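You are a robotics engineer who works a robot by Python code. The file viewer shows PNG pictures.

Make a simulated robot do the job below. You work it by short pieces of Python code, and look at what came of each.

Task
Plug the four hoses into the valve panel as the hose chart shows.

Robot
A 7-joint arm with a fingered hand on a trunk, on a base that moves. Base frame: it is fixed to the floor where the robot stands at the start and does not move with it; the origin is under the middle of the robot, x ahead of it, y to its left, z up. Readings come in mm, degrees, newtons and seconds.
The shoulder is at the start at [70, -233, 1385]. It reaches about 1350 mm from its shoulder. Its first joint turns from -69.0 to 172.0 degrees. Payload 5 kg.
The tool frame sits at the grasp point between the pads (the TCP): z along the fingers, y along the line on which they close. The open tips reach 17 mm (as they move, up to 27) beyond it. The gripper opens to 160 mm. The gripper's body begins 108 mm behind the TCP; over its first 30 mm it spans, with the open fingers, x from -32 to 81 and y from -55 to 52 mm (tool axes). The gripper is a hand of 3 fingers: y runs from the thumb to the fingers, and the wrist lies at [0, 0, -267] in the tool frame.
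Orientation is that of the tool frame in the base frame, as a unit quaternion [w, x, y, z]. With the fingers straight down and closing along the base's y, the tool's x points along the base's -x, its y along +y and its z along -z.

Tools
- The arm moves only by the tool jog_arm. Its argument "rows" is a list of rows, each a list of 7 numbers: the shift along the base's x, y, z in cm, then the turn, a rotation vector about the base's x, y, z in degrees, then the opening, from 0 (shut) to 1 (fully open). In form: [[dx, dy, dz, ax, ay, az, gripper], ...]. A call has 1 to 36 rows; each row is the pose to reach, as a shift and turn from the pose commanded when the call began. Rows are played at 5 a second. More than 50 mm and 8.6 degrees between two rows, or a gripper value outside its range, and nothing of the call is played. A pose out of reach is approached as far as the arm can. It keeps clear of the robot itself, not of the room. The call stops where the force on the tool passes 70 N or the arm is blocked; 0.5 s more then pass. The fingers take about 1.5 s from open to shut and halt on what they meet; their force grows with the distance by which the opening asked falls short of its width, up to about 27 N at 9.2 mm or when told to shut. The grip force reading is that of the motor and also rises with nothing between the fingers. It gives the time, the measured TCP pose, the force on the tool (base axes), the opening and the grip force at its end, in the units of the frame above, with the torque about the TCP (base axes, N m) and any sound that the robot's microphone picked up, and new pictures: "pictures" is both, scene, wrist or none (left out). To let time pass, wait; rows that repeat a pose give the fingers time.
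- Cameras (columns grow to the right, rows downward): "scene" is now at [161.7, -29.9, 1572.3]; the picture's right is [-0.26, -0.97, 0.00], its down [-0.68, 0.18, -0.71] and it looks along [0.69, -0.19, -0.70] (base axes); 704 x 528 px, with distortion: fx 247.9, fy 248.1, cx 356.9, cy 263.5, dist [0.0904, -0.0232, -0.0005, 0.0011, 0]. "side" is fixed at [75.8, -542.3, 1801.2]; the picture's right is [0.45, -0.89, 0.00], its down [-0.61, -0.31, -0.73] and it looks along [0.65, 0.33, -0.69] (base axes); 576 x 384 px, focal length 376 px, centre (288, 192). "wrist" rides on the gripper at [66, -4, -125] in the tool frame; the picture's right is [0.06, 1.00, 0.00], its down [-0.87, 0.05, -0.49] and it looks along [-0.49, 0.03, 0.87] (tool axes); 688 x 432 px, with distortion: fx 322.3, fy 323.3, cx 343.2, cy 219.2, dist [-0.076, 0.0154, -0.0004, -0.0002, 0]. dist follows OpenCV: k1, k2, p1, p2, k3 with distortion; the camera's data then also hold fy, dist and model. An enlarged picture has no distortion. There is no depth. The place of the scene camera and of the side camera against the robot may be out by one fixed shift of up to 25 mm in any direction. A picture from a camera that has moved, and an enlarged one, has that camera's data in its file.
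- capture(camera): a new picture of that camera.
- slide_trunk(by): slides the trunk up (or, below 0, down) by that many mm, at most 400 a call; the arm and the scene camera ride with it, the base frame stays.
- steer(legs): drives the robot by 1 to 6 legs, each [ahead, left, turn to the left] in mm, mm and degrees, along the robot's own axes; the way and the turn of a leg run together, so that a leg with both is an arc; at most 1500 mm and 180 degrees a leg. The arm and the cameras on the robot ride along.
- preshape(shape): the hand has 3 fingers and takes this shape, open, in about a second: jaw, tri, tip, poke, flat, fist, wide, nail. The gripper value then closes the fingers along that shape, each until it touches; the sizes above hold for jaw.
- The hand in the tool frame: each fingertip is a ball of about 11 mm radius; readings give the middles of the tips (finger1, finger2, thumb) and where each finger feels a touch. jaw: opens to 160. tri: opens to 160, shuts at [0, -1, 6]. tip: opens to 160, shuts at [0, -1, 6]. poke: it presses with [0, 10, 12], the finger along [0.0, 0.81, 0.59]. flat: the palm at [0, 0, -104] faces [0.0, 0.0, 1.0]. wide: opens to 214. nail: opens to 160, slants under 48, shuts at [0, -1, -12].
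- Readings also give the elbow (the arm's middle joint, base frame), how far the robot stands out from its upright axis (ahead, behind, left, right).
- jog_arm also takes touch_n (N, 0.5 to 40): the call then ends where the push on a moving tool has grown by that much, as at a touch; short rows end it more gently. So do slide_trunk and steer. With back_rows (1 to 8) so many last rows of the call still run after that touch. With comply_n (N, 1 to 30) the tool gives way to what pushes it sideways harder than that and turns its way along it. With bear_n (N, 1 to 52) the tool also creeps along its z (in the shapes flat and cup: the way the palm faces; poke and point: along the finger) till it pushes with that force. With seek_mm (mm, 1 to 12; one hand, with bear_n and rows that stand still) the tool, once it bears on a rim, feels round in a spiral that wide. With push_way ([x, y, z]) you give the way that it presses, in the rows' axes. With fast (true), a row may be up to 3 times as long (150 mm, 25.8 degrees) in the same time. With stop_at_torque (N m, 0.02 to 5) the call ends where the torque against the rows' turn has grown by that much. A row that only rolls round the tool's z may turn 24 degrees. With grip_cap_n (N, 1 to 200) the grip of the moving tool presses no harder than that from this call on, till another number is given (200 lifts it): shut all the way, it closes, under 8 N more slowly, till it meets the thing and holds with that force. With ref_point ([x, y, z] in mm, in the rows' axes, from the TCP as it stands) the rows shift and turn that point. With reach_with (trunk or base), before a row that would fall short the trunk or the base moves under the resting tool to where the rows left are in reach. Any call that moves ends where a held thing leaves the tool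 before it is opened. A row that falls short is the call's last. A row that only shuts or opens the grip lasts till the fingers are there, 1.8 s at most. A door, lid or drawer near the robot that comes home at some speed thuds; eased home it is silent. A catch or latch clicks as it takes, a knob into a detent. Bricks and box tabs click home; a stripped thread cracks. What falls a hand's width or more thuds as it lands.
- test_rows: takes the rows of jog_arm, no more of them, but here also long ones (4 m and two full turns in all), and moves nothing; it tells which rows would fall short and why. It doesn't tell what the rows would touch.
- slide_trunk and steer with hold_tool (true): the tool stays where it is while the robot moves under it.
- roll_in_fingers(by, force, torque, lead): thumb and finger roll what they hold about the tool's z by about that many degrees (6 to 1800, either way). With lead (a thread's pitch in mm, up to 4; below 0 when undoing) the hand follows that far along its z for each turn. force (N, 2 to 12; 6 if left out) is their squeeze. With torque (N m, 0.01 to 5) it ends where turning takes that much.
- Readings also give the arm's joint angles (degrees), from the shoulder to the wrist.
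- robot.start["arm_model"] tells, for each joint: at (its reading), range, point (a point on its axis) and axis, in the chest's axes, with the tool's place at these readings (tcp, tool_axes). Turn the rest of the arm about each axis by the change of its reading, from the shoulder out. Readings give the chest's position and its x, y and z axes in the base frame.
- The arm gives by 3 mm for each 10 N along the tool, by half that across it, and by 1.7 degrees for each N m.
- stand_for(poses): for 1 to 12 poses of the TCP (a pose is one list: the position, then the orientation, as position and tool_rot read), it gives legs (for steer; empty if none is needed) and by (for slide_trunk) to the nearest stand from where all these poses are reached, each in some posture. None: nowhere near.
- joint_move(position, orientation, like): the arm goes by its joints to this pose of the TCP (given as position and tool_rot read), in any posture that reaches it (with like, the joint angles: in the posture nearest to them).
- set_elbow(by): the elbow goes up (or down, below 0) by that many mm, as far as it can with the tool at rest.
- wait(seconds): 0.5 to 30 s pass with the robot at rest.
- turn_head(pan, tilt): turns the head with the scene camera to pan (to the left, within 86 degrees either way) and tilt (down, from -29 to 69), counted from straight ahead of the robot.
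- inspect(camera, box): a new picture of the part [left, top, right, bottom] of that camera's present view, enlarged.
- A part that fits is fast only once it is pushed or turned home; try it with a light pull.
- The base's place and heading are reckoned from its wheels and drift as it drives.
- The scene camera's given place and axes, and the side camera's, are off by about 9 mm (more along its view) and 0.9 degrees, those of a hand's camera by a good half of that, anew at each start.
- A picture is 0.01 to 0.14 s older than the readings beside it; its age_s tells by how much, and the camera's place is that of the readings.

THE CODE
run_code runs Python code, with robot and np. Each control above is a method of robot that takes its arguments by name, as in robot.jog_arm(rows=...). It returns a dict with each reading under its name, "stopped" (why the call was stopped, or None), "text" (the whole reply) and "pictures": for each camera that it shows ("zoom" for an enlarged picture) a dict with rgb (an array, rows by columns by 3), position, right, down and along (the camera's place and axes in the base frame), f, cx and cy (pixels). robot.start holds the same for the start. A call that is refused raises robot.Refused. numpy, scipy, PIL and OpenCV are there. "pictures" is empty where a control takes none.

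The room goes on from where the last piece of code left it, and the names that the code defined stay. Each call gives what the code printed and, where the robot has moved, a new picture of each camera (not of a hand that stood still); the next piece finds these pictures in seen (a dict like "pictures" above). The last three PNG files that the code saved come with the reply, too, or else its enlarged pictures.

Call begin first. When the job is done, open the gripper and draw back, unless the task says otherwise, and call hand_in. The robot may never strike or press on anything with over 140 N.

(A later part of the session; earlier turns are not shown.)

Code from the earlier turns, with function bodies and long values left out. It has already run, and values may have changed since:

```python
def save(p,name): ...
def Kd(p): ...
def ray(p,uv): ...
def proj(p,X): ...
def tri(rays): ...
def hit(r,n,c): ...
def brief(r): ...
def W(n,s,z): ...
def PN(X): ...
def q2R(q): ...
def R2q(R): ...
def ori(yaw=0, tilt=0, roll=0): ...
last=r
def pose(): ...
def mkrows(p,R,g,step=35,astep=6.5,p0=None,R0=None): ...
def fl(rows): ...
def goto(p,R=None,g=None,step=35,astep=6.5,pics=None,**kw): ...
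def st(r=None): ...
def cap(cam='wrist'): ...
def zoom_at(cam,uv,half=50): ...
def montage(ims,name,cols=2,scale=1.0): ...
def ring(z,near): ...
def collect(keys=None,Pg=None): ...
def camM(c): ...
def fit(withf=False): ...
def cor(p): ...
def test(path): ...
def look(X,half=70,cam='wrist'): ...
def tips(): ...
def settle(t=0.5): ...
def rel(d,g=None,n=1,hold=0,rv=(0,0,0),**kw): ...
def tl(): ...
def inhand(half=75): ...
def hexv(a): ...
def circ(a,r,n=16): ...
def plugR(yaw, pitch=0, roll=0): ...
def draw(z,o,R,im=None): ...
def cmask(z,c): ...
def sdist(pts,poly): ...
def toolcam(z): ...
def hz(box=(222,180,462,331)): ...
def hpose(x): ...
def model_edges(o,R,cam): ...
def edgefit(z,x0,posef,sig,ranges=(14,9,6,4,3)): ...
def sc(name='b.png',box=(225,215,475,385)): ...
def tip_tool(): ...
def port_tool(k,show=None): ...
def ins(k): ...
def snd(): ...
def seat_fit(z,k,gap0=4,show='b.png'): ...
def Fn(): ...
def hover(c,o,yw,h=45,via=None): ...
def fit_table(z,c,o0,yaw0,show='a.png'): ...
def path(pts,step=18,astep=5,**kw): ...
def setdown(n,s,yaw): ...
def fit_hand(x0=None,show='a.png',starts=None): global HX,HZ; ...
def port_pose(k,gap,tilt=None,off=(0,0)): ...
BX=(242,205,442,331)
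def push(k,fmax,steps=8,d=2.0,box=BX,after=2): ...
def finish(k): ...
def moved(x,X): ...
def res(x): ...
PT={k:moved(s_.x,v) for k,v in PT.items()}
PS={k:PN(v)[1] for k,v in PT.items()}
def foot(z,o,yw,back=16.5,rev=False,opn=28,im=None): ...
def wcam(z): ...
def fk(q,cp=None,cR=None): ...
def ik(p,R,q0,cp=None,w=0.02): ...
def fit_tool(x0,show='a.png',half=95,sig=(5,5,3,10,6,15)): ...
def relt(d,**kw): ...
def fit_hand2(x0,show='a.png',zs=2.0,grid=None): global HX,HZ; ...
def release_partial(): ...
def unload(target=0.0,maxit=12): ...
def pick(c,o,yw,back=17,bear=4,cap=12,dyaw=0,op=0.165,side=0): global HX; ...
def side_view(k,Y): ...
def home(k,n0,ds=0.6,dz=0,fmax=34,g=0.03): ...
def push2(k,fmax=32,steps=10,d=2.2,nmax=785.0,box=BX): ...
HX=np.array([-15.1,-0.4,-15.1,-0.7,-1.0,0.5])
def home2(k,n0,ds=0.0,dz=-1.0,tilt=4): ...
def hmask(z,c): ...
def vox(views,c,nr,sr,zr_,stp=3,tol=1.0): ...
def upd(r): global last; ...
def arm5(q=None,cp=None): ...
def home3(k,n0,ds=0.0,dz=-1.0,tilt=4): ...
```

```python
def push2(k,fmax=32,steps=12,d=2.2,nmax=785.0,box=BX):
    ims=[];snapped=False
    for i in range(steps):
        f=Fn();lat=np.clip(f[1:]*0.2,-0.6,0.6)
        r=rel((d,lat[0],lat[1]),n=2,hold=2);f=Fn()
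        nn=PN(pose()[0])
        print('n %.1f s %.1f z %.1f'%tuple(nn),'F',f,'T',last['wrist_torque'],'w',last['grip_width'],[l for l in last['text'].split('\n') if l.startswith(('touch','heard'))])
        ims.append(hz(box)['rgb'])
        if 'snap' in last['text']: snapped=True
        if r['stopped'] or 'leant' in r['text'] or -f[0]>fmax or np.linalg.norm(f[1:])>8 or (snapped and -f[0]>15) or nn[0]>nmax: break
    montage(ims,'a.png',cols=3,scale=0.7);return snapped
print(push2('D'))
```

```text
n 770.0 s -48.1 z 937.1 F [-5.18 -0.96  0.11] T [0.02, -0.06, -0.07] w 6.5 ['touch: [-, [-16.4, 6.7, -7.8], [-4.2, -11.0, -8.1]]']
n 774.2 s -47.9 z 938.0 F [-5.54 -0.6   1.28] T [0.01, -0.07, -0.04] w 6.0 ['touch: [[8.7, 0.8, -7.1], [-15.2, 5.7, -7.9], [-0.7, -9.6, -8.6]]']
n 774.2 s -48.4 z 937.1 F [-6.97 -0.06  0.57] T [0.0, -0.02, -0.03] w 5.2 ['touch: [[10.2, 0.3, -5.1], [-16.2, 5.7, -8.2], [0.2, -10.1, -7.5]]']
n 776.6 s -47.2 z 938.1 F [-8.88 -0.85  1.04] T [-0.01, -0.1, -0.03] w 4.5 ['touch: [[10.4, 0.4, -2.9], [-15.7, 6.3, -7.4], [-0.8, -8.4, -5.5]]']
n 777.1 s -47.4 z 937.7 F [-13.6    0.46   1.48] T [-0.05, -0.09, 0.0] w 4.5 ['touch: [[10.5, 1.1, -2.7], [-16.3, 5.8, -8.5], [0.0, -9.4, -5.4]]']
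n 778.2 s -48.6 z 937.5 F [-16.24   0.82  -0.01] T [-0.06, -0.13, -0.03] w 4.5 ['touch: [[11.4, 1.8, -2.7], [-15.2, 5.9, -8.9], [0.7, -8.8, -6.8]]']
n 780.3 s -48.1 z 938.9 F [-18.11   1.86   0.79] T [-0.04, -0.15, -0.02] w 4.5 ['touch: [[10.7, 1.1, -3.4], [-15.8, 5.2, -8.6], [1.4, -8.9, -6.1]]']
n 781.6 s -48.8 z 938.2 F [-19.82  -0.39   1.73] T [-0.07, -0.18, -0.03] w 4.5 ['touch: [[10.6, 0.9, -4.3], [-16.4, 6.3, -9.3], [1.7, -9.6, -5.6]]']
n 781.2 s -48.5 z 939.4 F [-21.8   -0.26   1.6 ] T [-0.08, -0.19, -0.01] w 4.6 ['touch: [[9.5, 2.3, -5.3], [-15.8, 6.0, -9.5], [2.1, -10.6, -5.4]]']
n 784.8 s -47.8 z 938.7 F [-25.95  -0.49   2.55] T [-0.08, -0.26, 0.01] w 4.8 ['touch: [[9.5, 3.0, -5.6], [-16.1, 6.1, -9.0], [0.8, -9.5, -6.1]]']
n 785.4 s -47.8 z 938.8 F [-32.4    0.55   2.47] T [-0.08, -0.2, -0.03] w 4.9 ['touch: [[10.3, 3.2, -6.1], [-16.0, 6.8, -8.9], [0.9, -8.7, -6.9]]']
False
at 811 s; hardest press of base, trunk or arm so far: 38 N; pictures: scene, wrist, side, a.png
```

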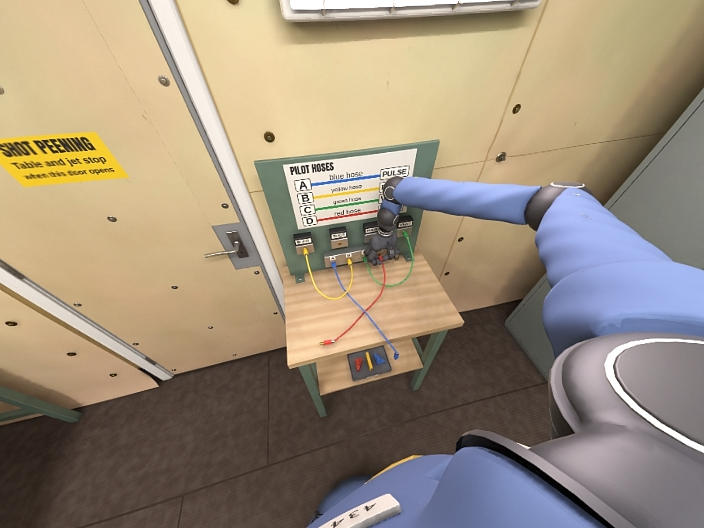

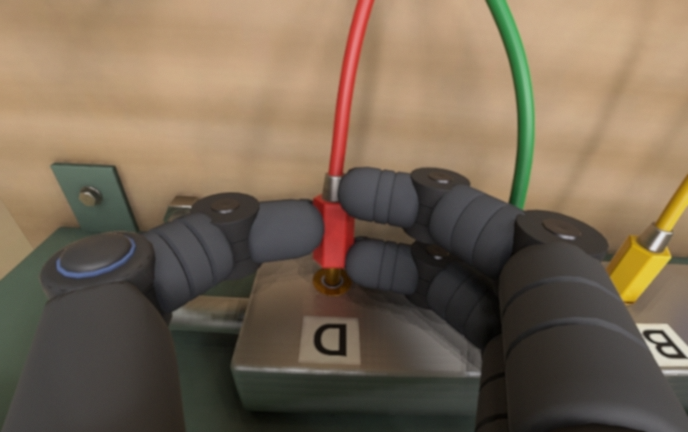

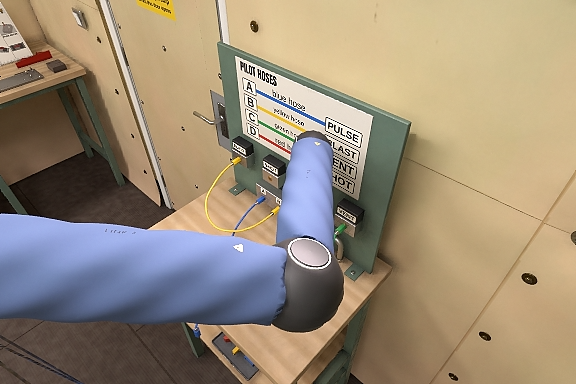

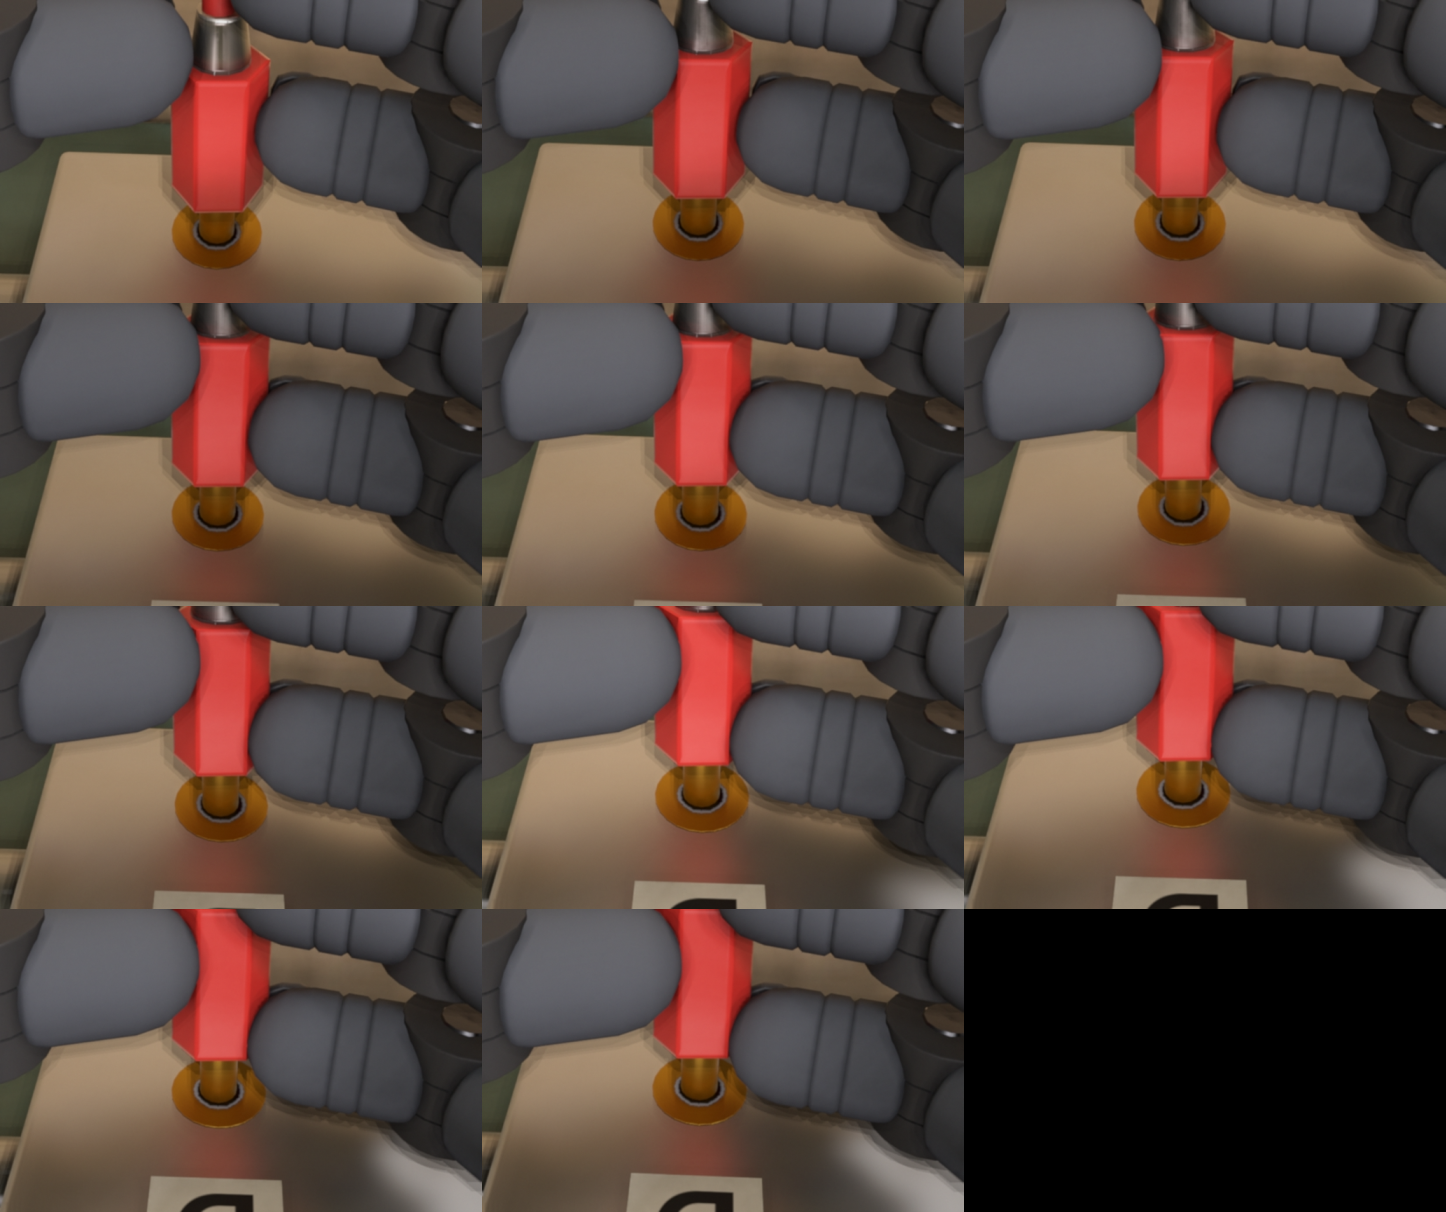

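```python
unload(-1.0);tl()
fit_hand2([-18,0,-12,0,8,0],zs=2.5,grid=[(a,0,b,0) for a in(0,2,-2) for b in(0,-6,6)])
p,R=pose();print('tilt',np.degrees(np.arcsin(R.apply([-1,0,0])[2])));ins('D')
```

```text
t 815.9 nsz [782.93 -47.72 941.6 ] F(nsz) [0.64 0.83 1.21] T [0.03, 0.04, -0.02] w 4.0 gf 8.3 q [60.3, 59.4, -74.9, 87.2, -72.7, -18.5, 38.6] elb [316.6, -430.9, 1397.2] None
['fingertips: [[15.3, 9.8, -10.5], [-14.5, 12.6, -12.8], [0.1, -18.4, -12.8]]', 'touch: [[10.8, 1.5, -5.3], [-15.9, 5.8, -7.8], [1.8, -8.6, -6.3]]']
[-18.26  -0.97 -13.06   1.22   0.89  -6.57] 0.51 58
[-21.62  -0.71 -11.13   1.02  11.97  -5.24] 0.50 56
[-17.77  -0.98 -13.69   1.32   0.56  -6.66] 0.54 58
[-20.92  -0.7  -11.93   1.01  11.94  -5.05] 0.60 57
tip [-34.25  -0.63 -13.31]
tilt 6.580968934847117
tip rel port [3.35 0.13 2.45]
at 816 s; hardest press of base, trunk or arm so far: 38 N; pictures: scene, wrist, side, a.png
```

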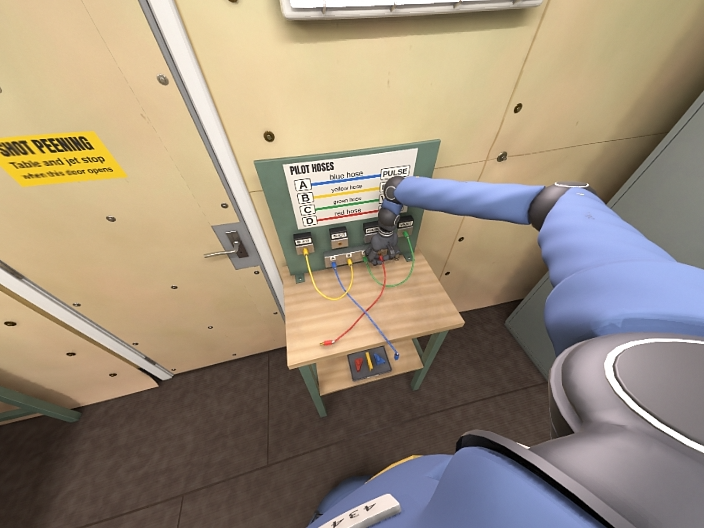

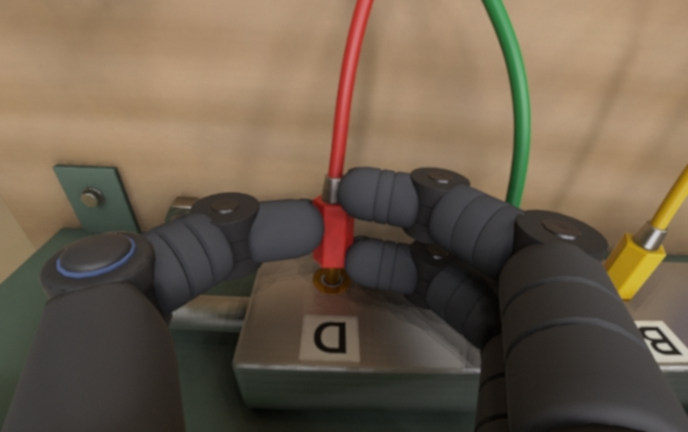

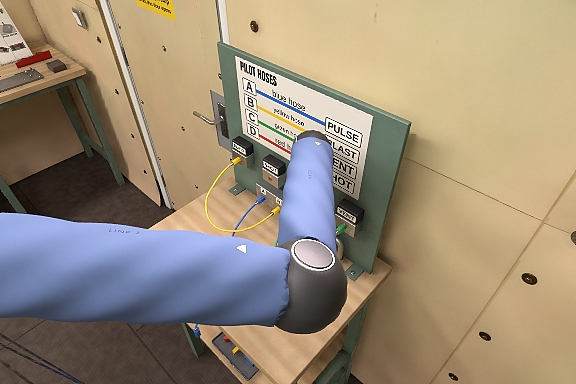

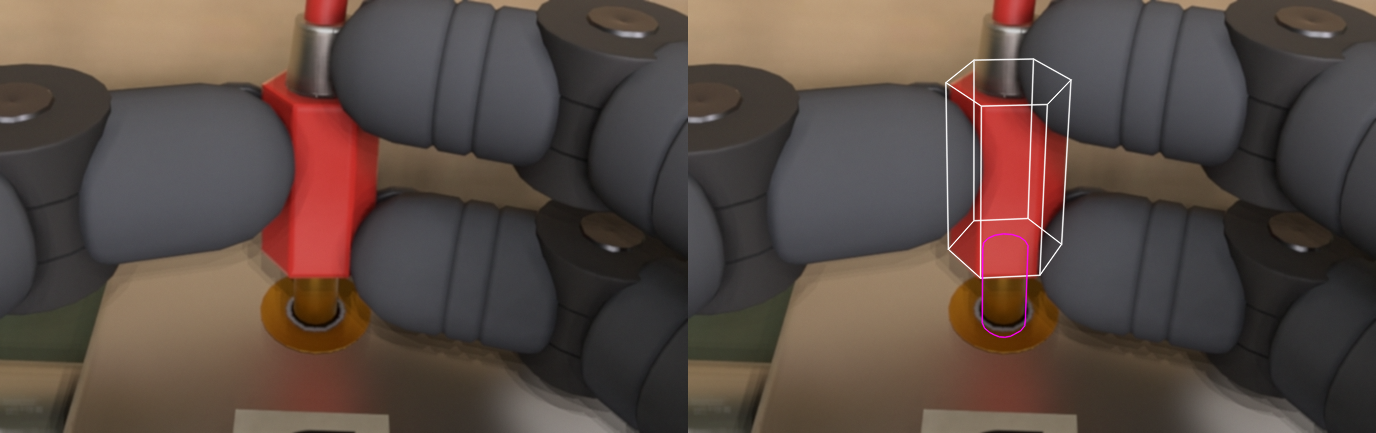

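```python
ims=[]
rel((1.2,0,0),n=1,hold=2);st()
for i in range(5):
    f=Fn()
    dn=float(np.clip((3.5+f[0])*0.25,-0.5,0.9))
    rel((dn,np.clip(f[1]*0.2,-.4,.4),1.0),n=2,hold=2);f=Fn()
    print('n %.1f s %.1f z %.1f'%tuple(PN(pose()[0])),'F',f,'T',last['wrist_torque'],'w',last['grip_width'],[l for l in last['text'].split('\n') if l.startswith(('touch','heard'))])
    ims.append(hz()['rgb'])
    if f[2]<-3: break
montage(ims,'a.png',cols=3,scale=0.7)
```

```text
t 816.7 nsz [783.03 -47.69 941.3 ] F(nsz) [-3.71  0.97  1.55] T [0.0, -0.01, 0.02] w 3.7 gf 12.6 q [60.3, 59.3, -75.0, 87.0, -72.8, -18.5, 38.5] elb [319.0, -431.0, 1399.2] None
n 783.1 s -47.5 z 941.5 F [-5.28  1.03  0.63] T [-0.04, -0.03, 0.01] w 3.4 ['touch: [[9.7, 2.1, -5.7], [-14.2, 5.5, -6.9], [1.2, -10.0, -4.6]]']
n 782.9 s -46.6 z 942.0 F [-2.59  0.09 -0.47] T [0.0, 0.03, 0.02] w 3.3 ['touch: [[11.2, 2.7, -5.0], [-12.8, 4.6, -6.3], [2.5, -10.4, -5.2]]']
n 782.6 s -47.1 z 943.7 F [-3.57  0.12 -1.33] T [0.02, -0.02, -0.02] w 3.0 ['touch: [[10.3, 1.4, -4.3], [-11.3, 5.3, -5.6], [1.5, -9.7, -5.3]]']
n 783.0 s -46.3 z 944.0 F [-4.99  0.82 -2.19] T [0.01, 0.02, -0.02] w 2.8 ['touch: [[11.3, 1.9, -4.2], [-12.1, 5.2, -4.1], [3.5, -10.3, -5.3]]']
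n 782.1 s -47.2 z 943.8 F [-2.57 -0.21 -2.1 ] T [0.02, 0.06, -0.07] w 2.5 ['touch: [[11.2, 2.4, -4.6], [-14.3, 5.2, -3.0], [3.3, -10.2, -4.1]]']
at 821 s; hardest press of base, trunk or arm so far: 38 N; pictures: scene, wrist, side, a.png
```

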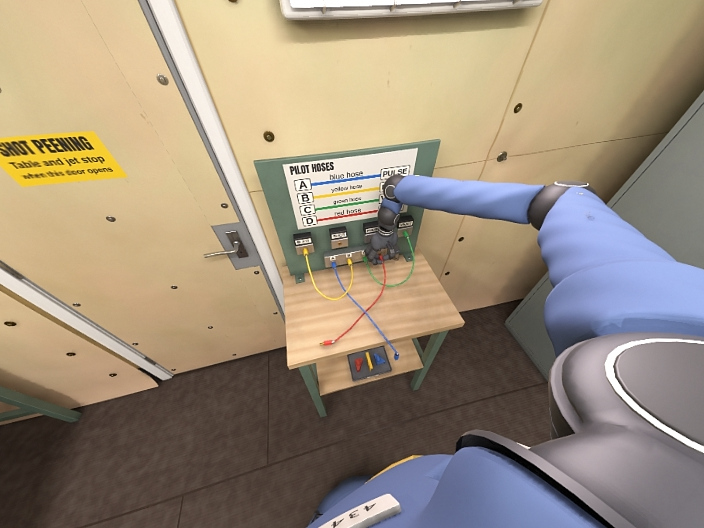

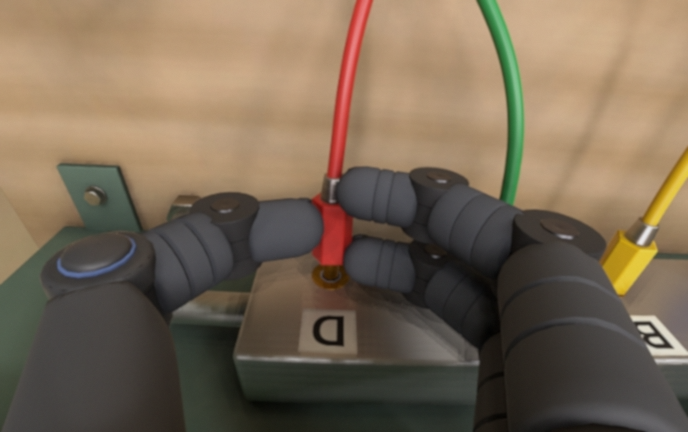

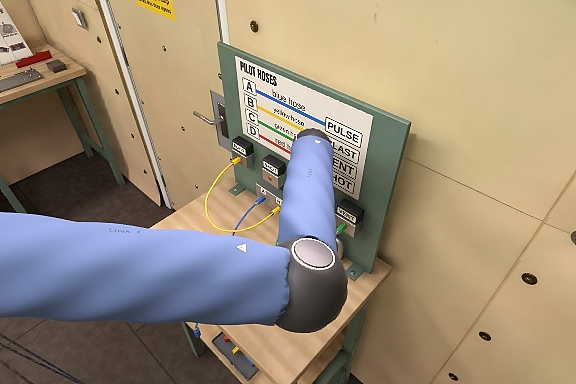

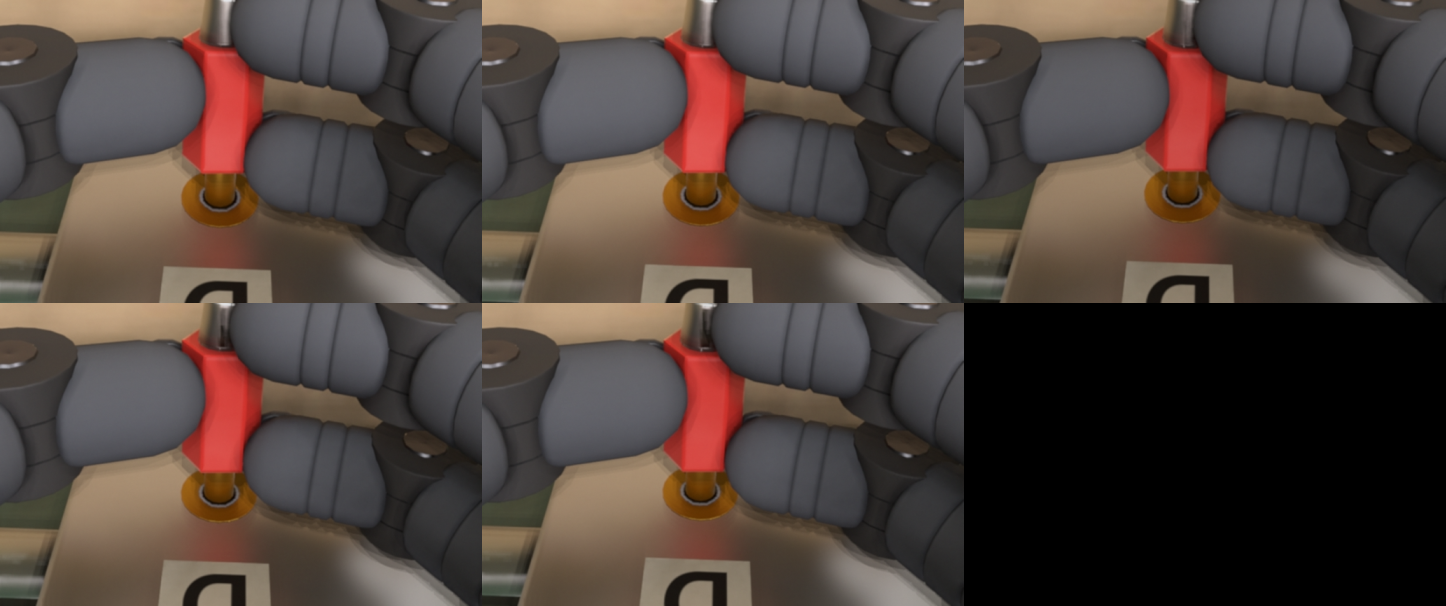

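```python
rel((0,0,-2),n=2,hold=1);st()
rel((0,0,0),g=0.14,hold=3);snd();settle(0.8);st();tl();za=hz()
goto(W(778.5,-47.2,936.5),ori(0,6),step=4,astep=2);settle();st();tl();zb=hz()
fit_hand2([-22,0,-17,0,2,-4],zs=3,grid=[(a,0,b,0) for a in(0,2,-2) for b in(0,-5,5)],show=None);ins('D')
montage([za['rgb'],zb['rgb'],draw(HZ,*hpose(HX))],'a.png',cols=2)
```

```text
t 821.9 nsz [782.1 -46.3 944. ] F(nsz) [-5.72  1.04  1.  ] T [-0.02, -0.01, -0.04] w 2.5 gf 12.1 q [60.4, 59.3, -74.8, 87.0, -73.2, -18.4, 38.7] elb [323.4, -427.4, 1396.8] None
t 825.4 nsz [783.84 -47.98 944.4 ] F(nsz) [ 0.1 -0.   0.2] T [0.01, 0.01, 0.04] w 22.7 gf 0.1 q [60.4, 59.4, -74.8, 87.2, -73.2, -18.4, 38.8] elb [316.6, -429.8, 1398.5] None
['fingertips: [[14.9, 22.3, -12.0], [-14.8, 22.3, -11.4], [-0.1, -23.4, -12.7]]']
t 826.8 nsz [777.27 -46.87 936.5 ] F(nsz) [0.03 0.07 0.18] T [-0.03, -0.01, 0.01] w 22.7 gf 0.0 q [59.9, 59.2, -75.0, 87.3, -73.1, -19.0, 39.6] elb [320.3, -428.1, 1394.8] None
['fingertips: [[14.9, 22.3, -12.0], [-14.8, 22.3, -11.4], [-0.1, -23.4, -12.7]]']
[-24.46  -1.73 -17.07  -0.53  -2.8   -6.3 ] 0.53 105
[ -6.53  -1.2  -36.51  -0.76 -12.24  -8.16] 0.79 81
[ -7.28  -1.45 -35.63  -0.91 -11.72  -9.52] 0.95 84
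[-12.58  -1.54 -25.92   2.71   8.19 -10.21] 0.92 70
tip [-40.44  -1.88 -16.29]
tip rel port [ 3.63 -0.36  0.76]
at 827 s; hardest press of base, trunk or arm so far: 38 N; pictures: scene, wrist, side, a.png
```

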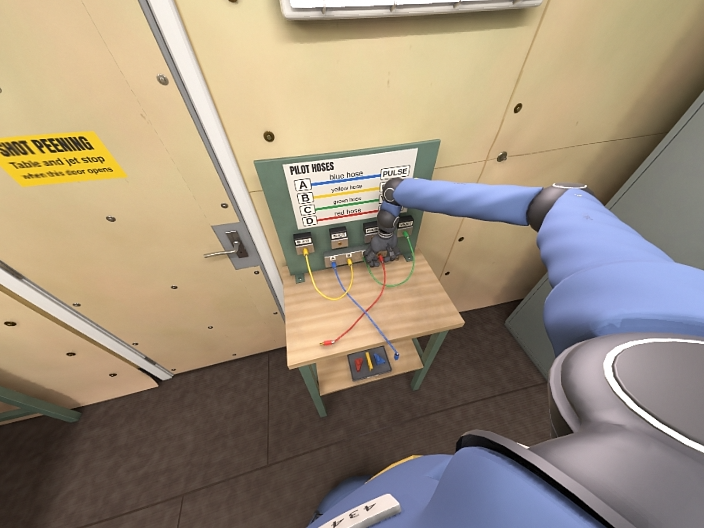

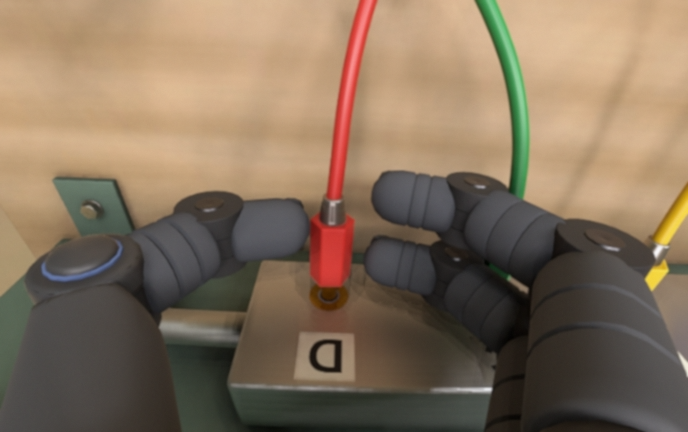

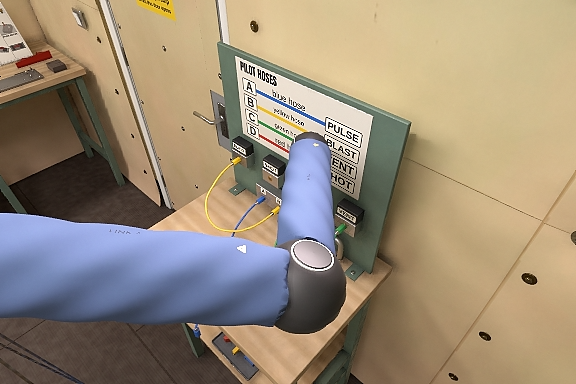

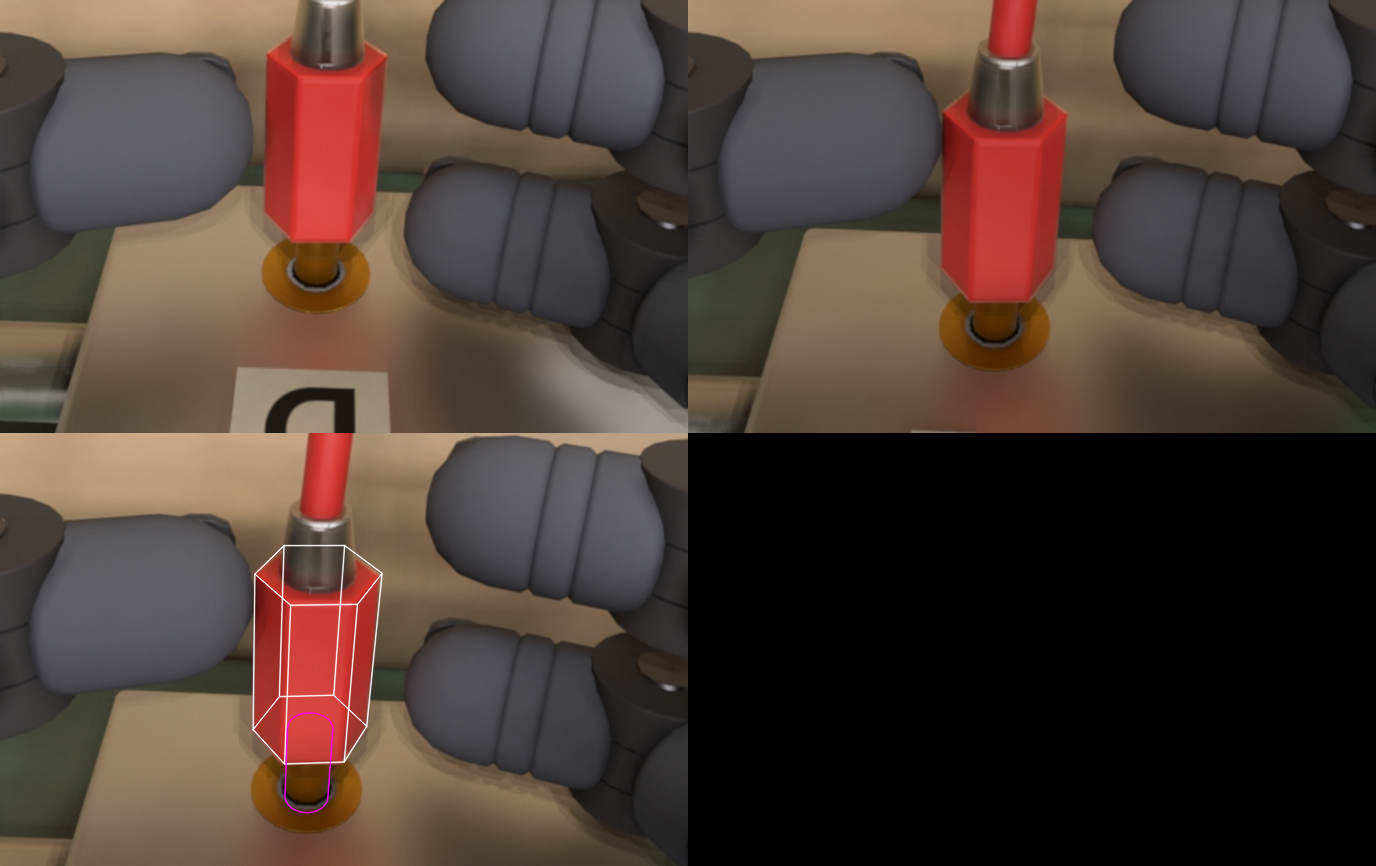

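```python
rel((2.5,-1.0,2.5),n=2,hold=2);st()
rel((0,0,0),g=0,hold=3,grip_cap_n=12);settle();st();tl();za=hz()
fit_hand2([-22,-1,-15,0,-3,-5],zs=1.5,grid=[(a,0,b,0) for a in(0,1,-1) for b in(0,-3,3)],show=None);ins('D')
rel((0.3,0,3),n=3,hold=2);settle();st();tl();zb=hz()
fit_hand2([-22,-1,-15,0,-4,-5],zs=1.5,grid=[(a,0,b,0) for a in(0,1,-1) for b in(0,-3,3)],show=None);ins('D')
montage([za['rgb'],zb['rgb'],draw(HZ,*hpose(HX))],'a.png',cols=2)
```

```text
t 827.6 nsz [780.46 -46.04 938.4 ] F(nsz) [-0.16 -0.05 -0.1 ] T [0.01, 0.01, -0.01] w 22.7 gf 0.1 q [60.1, 59.1, -74.9, 87.0, -73.3, -18.9, 39.4] elb [324.3, -428.3, 1395.2] None
t 829.8 nsz [780.34 -45.97 938.6 ] F(nsz) [-0.31 -0.02  0.08] T [0.0, -0.03, -0.01] w 8.4 gf 10.9 q [60.1, 59.1, -74.9, 87.0, -73.3, -18.9, 39.4] elb [324.3, -428.3, 1395.2] None
['fingertips: [[15.4, 11.1, -12.0], [-15.3, 15.2, -11.4], [-0.4, -19.1, -12.2]]', 'touch: [[14.1, 2.5, -9.8], [-15.6, 6.7, -9.0], [-0.3, -9.8, -10.6]]']
[-17.97  -1.06 -18.84  -1.09  -4.6   -6.29] 0.45 79
[-17.91  -1.08 -18.88  -1.06  -4.66  -6.59] 0.45 79
[-18.03  -1.04 -18.81  -1.07  -4.53  -6.21] 0.46 79
[-17.96  -1.07 -18.86  -1.04  -4.56  -6.5 ] 0.47 79
tip [-33.92  -1.36 -17.56]
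tip rel port [0.09 1.06 3.41]
t 831.4 nsz [781.11 -46.48 939.8 ] F(nsz) [-2.24 -0.07 -1.33] T [-0.02, 0.02, -0.01] w 7.4 gf 12.1 q [60.2, 59.1, -74.8, 87.1, -73.6, -18.8, 39.5] elb [323.3, -430.9, 1397.0] None
['fingertips: [[15.4, 11.1, -12.0], [-14.8, 13.5, -11.6], [-0.4, -19.1, -12.2]]', 'touch: [[13.8, 2.8, -10.7], [-15.7, 6.7, -8.1], [-0.5, -10.6, -10.0]]']
[-18.8   -0.94 -15.98  -0.9   -8.07  -6.94] 0.42 77
[-18.29  -0.95 -16.76  -0.75  -6.38  -7.39] 0.58 76
[-18.4   -0.92 -16.73  -0.72  -6.15  -7.21] 0.59 76
[-18.24  -0.94 -16.9   -0.74  -6.3   -7.27] 0.60 76
tip [-34.64  -1.18 -13.74]
tip rel port [1.99 0.72 0.9 ]
at 831 s; hardest press of base, trunk or arm so far: 38 N; pictures: scene, wrist, side, a.png
```

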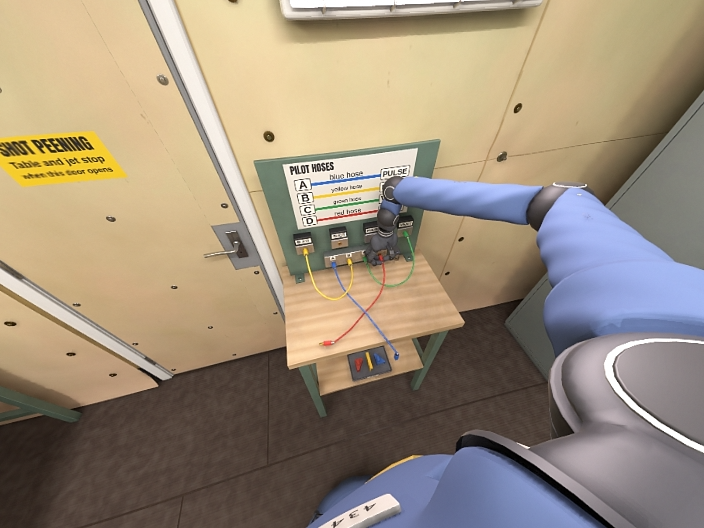

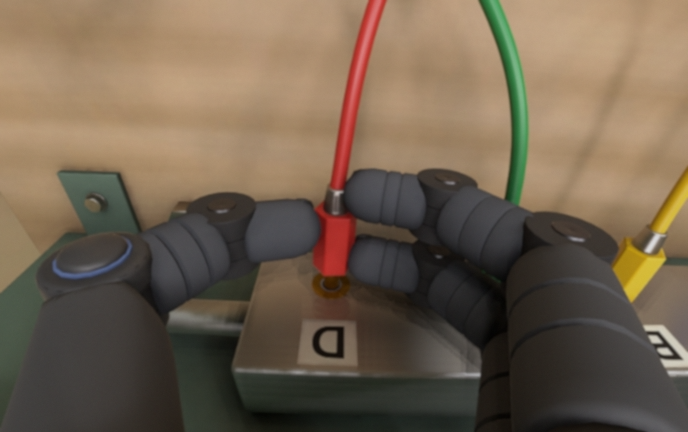

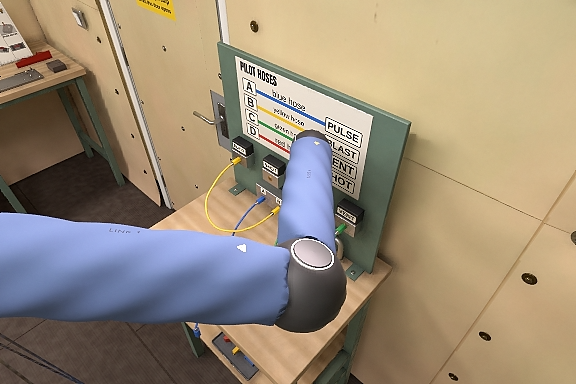

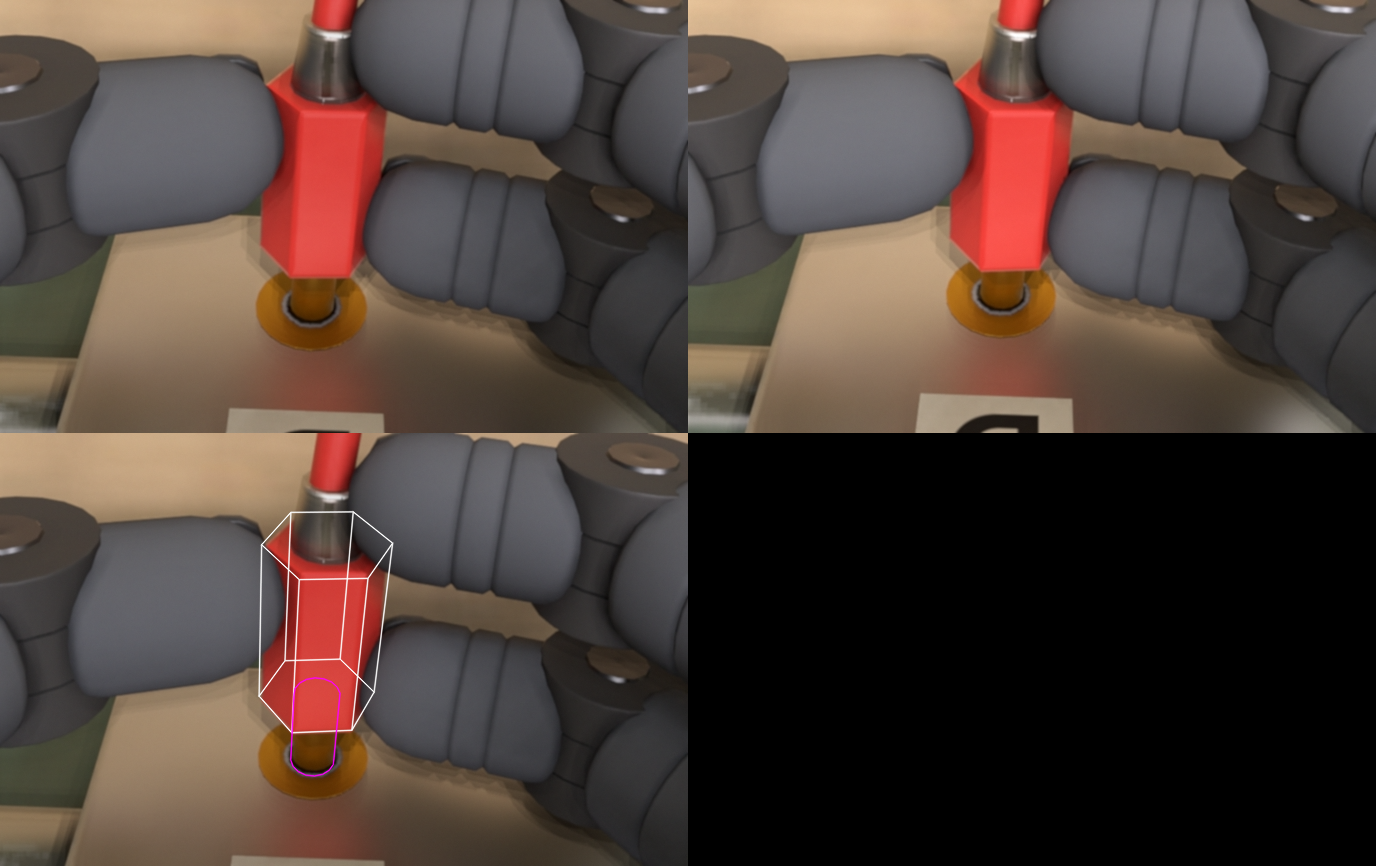

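```python
def push3(k,fmax=16,steps=6,d=1.8,nmax=785.5,fz=-0.8,box=None):
    ims=[];snapped=False
    for i in range(steps):
        f=Fn();lat=np.clip((f[1:]-[0,fz])*0.2,-0.6,0.6)
        r=rel((d,lat[0],lat[1]),n=2,hold=2);f=Fn()
        nn=PN(pose()[0])
        print('n %.1f s %.1f z %.1f'%tuple(nn),'F',f,'T',last['wrist_torque'],'w',last['grip_width'],[l for l in last['text'].split('\n') if l.startswith(('touch','heard'))])
        ims.append((hz(box) if box else hz())['rgb'])
        if 'snap' in last['text']: snapped=True
        if r['stopped'] or 'leant' in r['text'] or -f[0]>fmax or np.linalg.norm(f[1:])>8 or (snapped and -f[0]>15) or nn[0]>nmax: break
    montage(ims,'a.png',cols=3,scale=0.7);return snapped
print(push3('D',fmax=13))
```

```text
n 782.5 s -47.0 z 941.3 F [-4.97  0.46 -1.24] T [-0.01, -0.04, 0.0] w 7.4 ['touch: [[13.9, 2.7, -10.0], [-15.4, 7.1, -7.7], [0.2, -9.9, -10.5]]']
n 782.4 s -46.8 z 939.8 F [-7.06  0.05 -0.61] T [-0.02, -0.02, -0.06] w 7.4 ['touch: [[14.3, 3.1, -10.1], [-14.3, 7.1, -8.5], [-0.6, -10.0, -10.0]]']
n 785.5 s -47.5 z 941.3 F [-5.52 -0.03 -0.05] T [-0.01, -0.05, -0.04] w 7.2 ['touch: [[13.7, 2.7, -9.8], [-15.1, 7.0, -7.8], [-0.4, -9.7, -9.5]]']
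n 786.2 s -46.2 z 942.2 F [-7.64 -0.65  0.46] T [-0.01, -0.06, -0.07] w 7.2 ['touch: [[13.8, 3.0, -10.0], [-15.3, 6.1, -8.2], [0.4, -9.9, -9.5]]']
False
at 835 s; hardest press of base, trunk or arm so far: 38 N; pictures: scene, wrist, side, a.png
```

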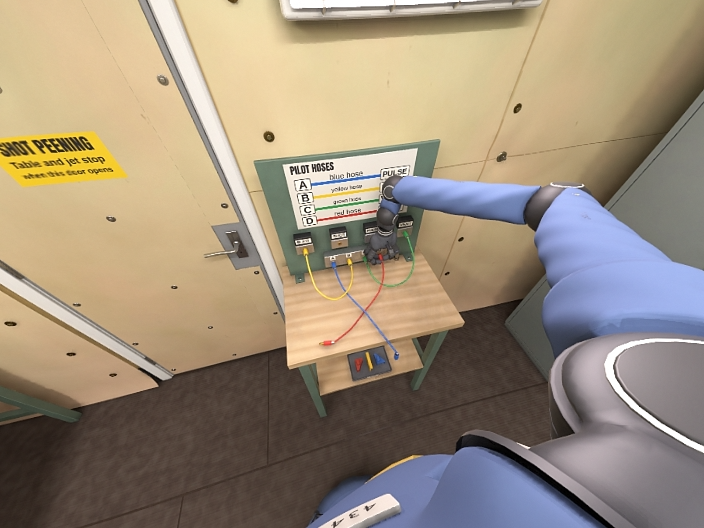

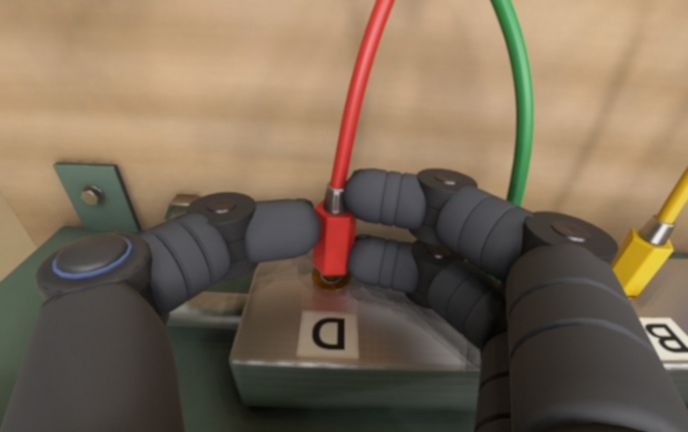

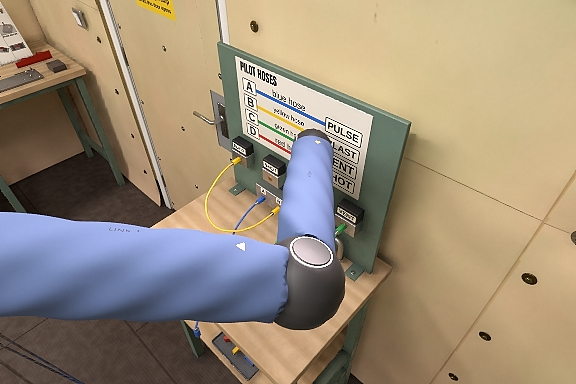

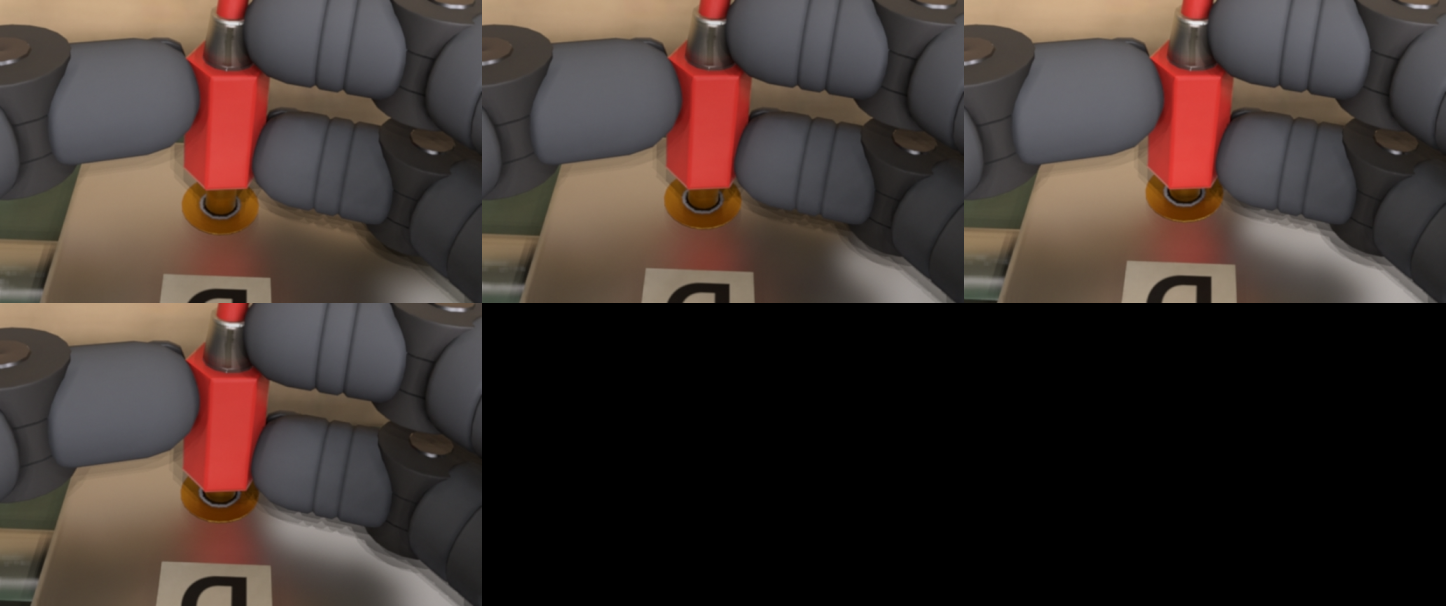

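```python
unload(-1.5)
rel((0,0,0),g=0.155,hold=3);snd();settle(0.6);st();tl();save(hz(),'c.png')
rel((-6,0,0),n=2)
home3('D',771.5,ds=0.7,dz=0.5,tilt=6)
```

```text
t 838.8 nsz [784.4  -46.67 941.4 ] F(nsz) [0.45 0.04 0.51] T [-0.02, 0.04, -0.02] w 7.0 gf 8.2 q [60.4, 58.8, -74.7, 86.5, -73.7, -18.8, 39.1] elb [325.4, -431.4, 1397.0] None
t 840.9 nsz [784.59 -46.61 941.  ] F(nsz) [0.12 0.06 0.3 ] T [-0.04, 0.03, -0.02] w 24.9 gf 0.1 q [60.4, 58.8, -74.7, 86.4, -73.6, -18.8, 39.1] elb [325.4, -431.4, 1397.0] None
['fingertips: [[15.1, 22.6, -11.4], [-15.2, 22.9, -12.2], [0.3, -25.1, -13.1]]']
t 843.0 nsz [772.61 -48.75 942.6 ] F(nsz) [ 0.04  0.05 -0.05] T [-0.04, -0.01, -0.01] w 24.9 gf 0.0 q [59.8, 59.9, -74.4, 88.2, -73.5, -18.4, 39.4] elb [314.3, -434.4, 1396.3] None
t 845.4 nsz [772.38 -49.03 942.8 ] F(nsz) [-0.56 -1.2   0.43] T [-0.01, -0.01, -0.07] w 5.3 gf 5.2 q [59.8, 59.9, -74.4, 88.3, -73.5, -18.4, 39.5] elb [314.5, -435.2, 1399.6] None
['fingertips: [[14.9, 7.0, -11.6], [-14.6, 13.7, -13.0], [-0.1, -17.0, -14.0]]', 'touch: [-, [-14.7, 5.3, -9.2], [-5.4, -9.3, -8.6]]']
J5 n 752.5777099174204 z 1302.4349909808423
at 845 s; hardest press of base, trunk or arm so far: 38 N; pictures: scene, wrist, side, c.png, b.png
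```

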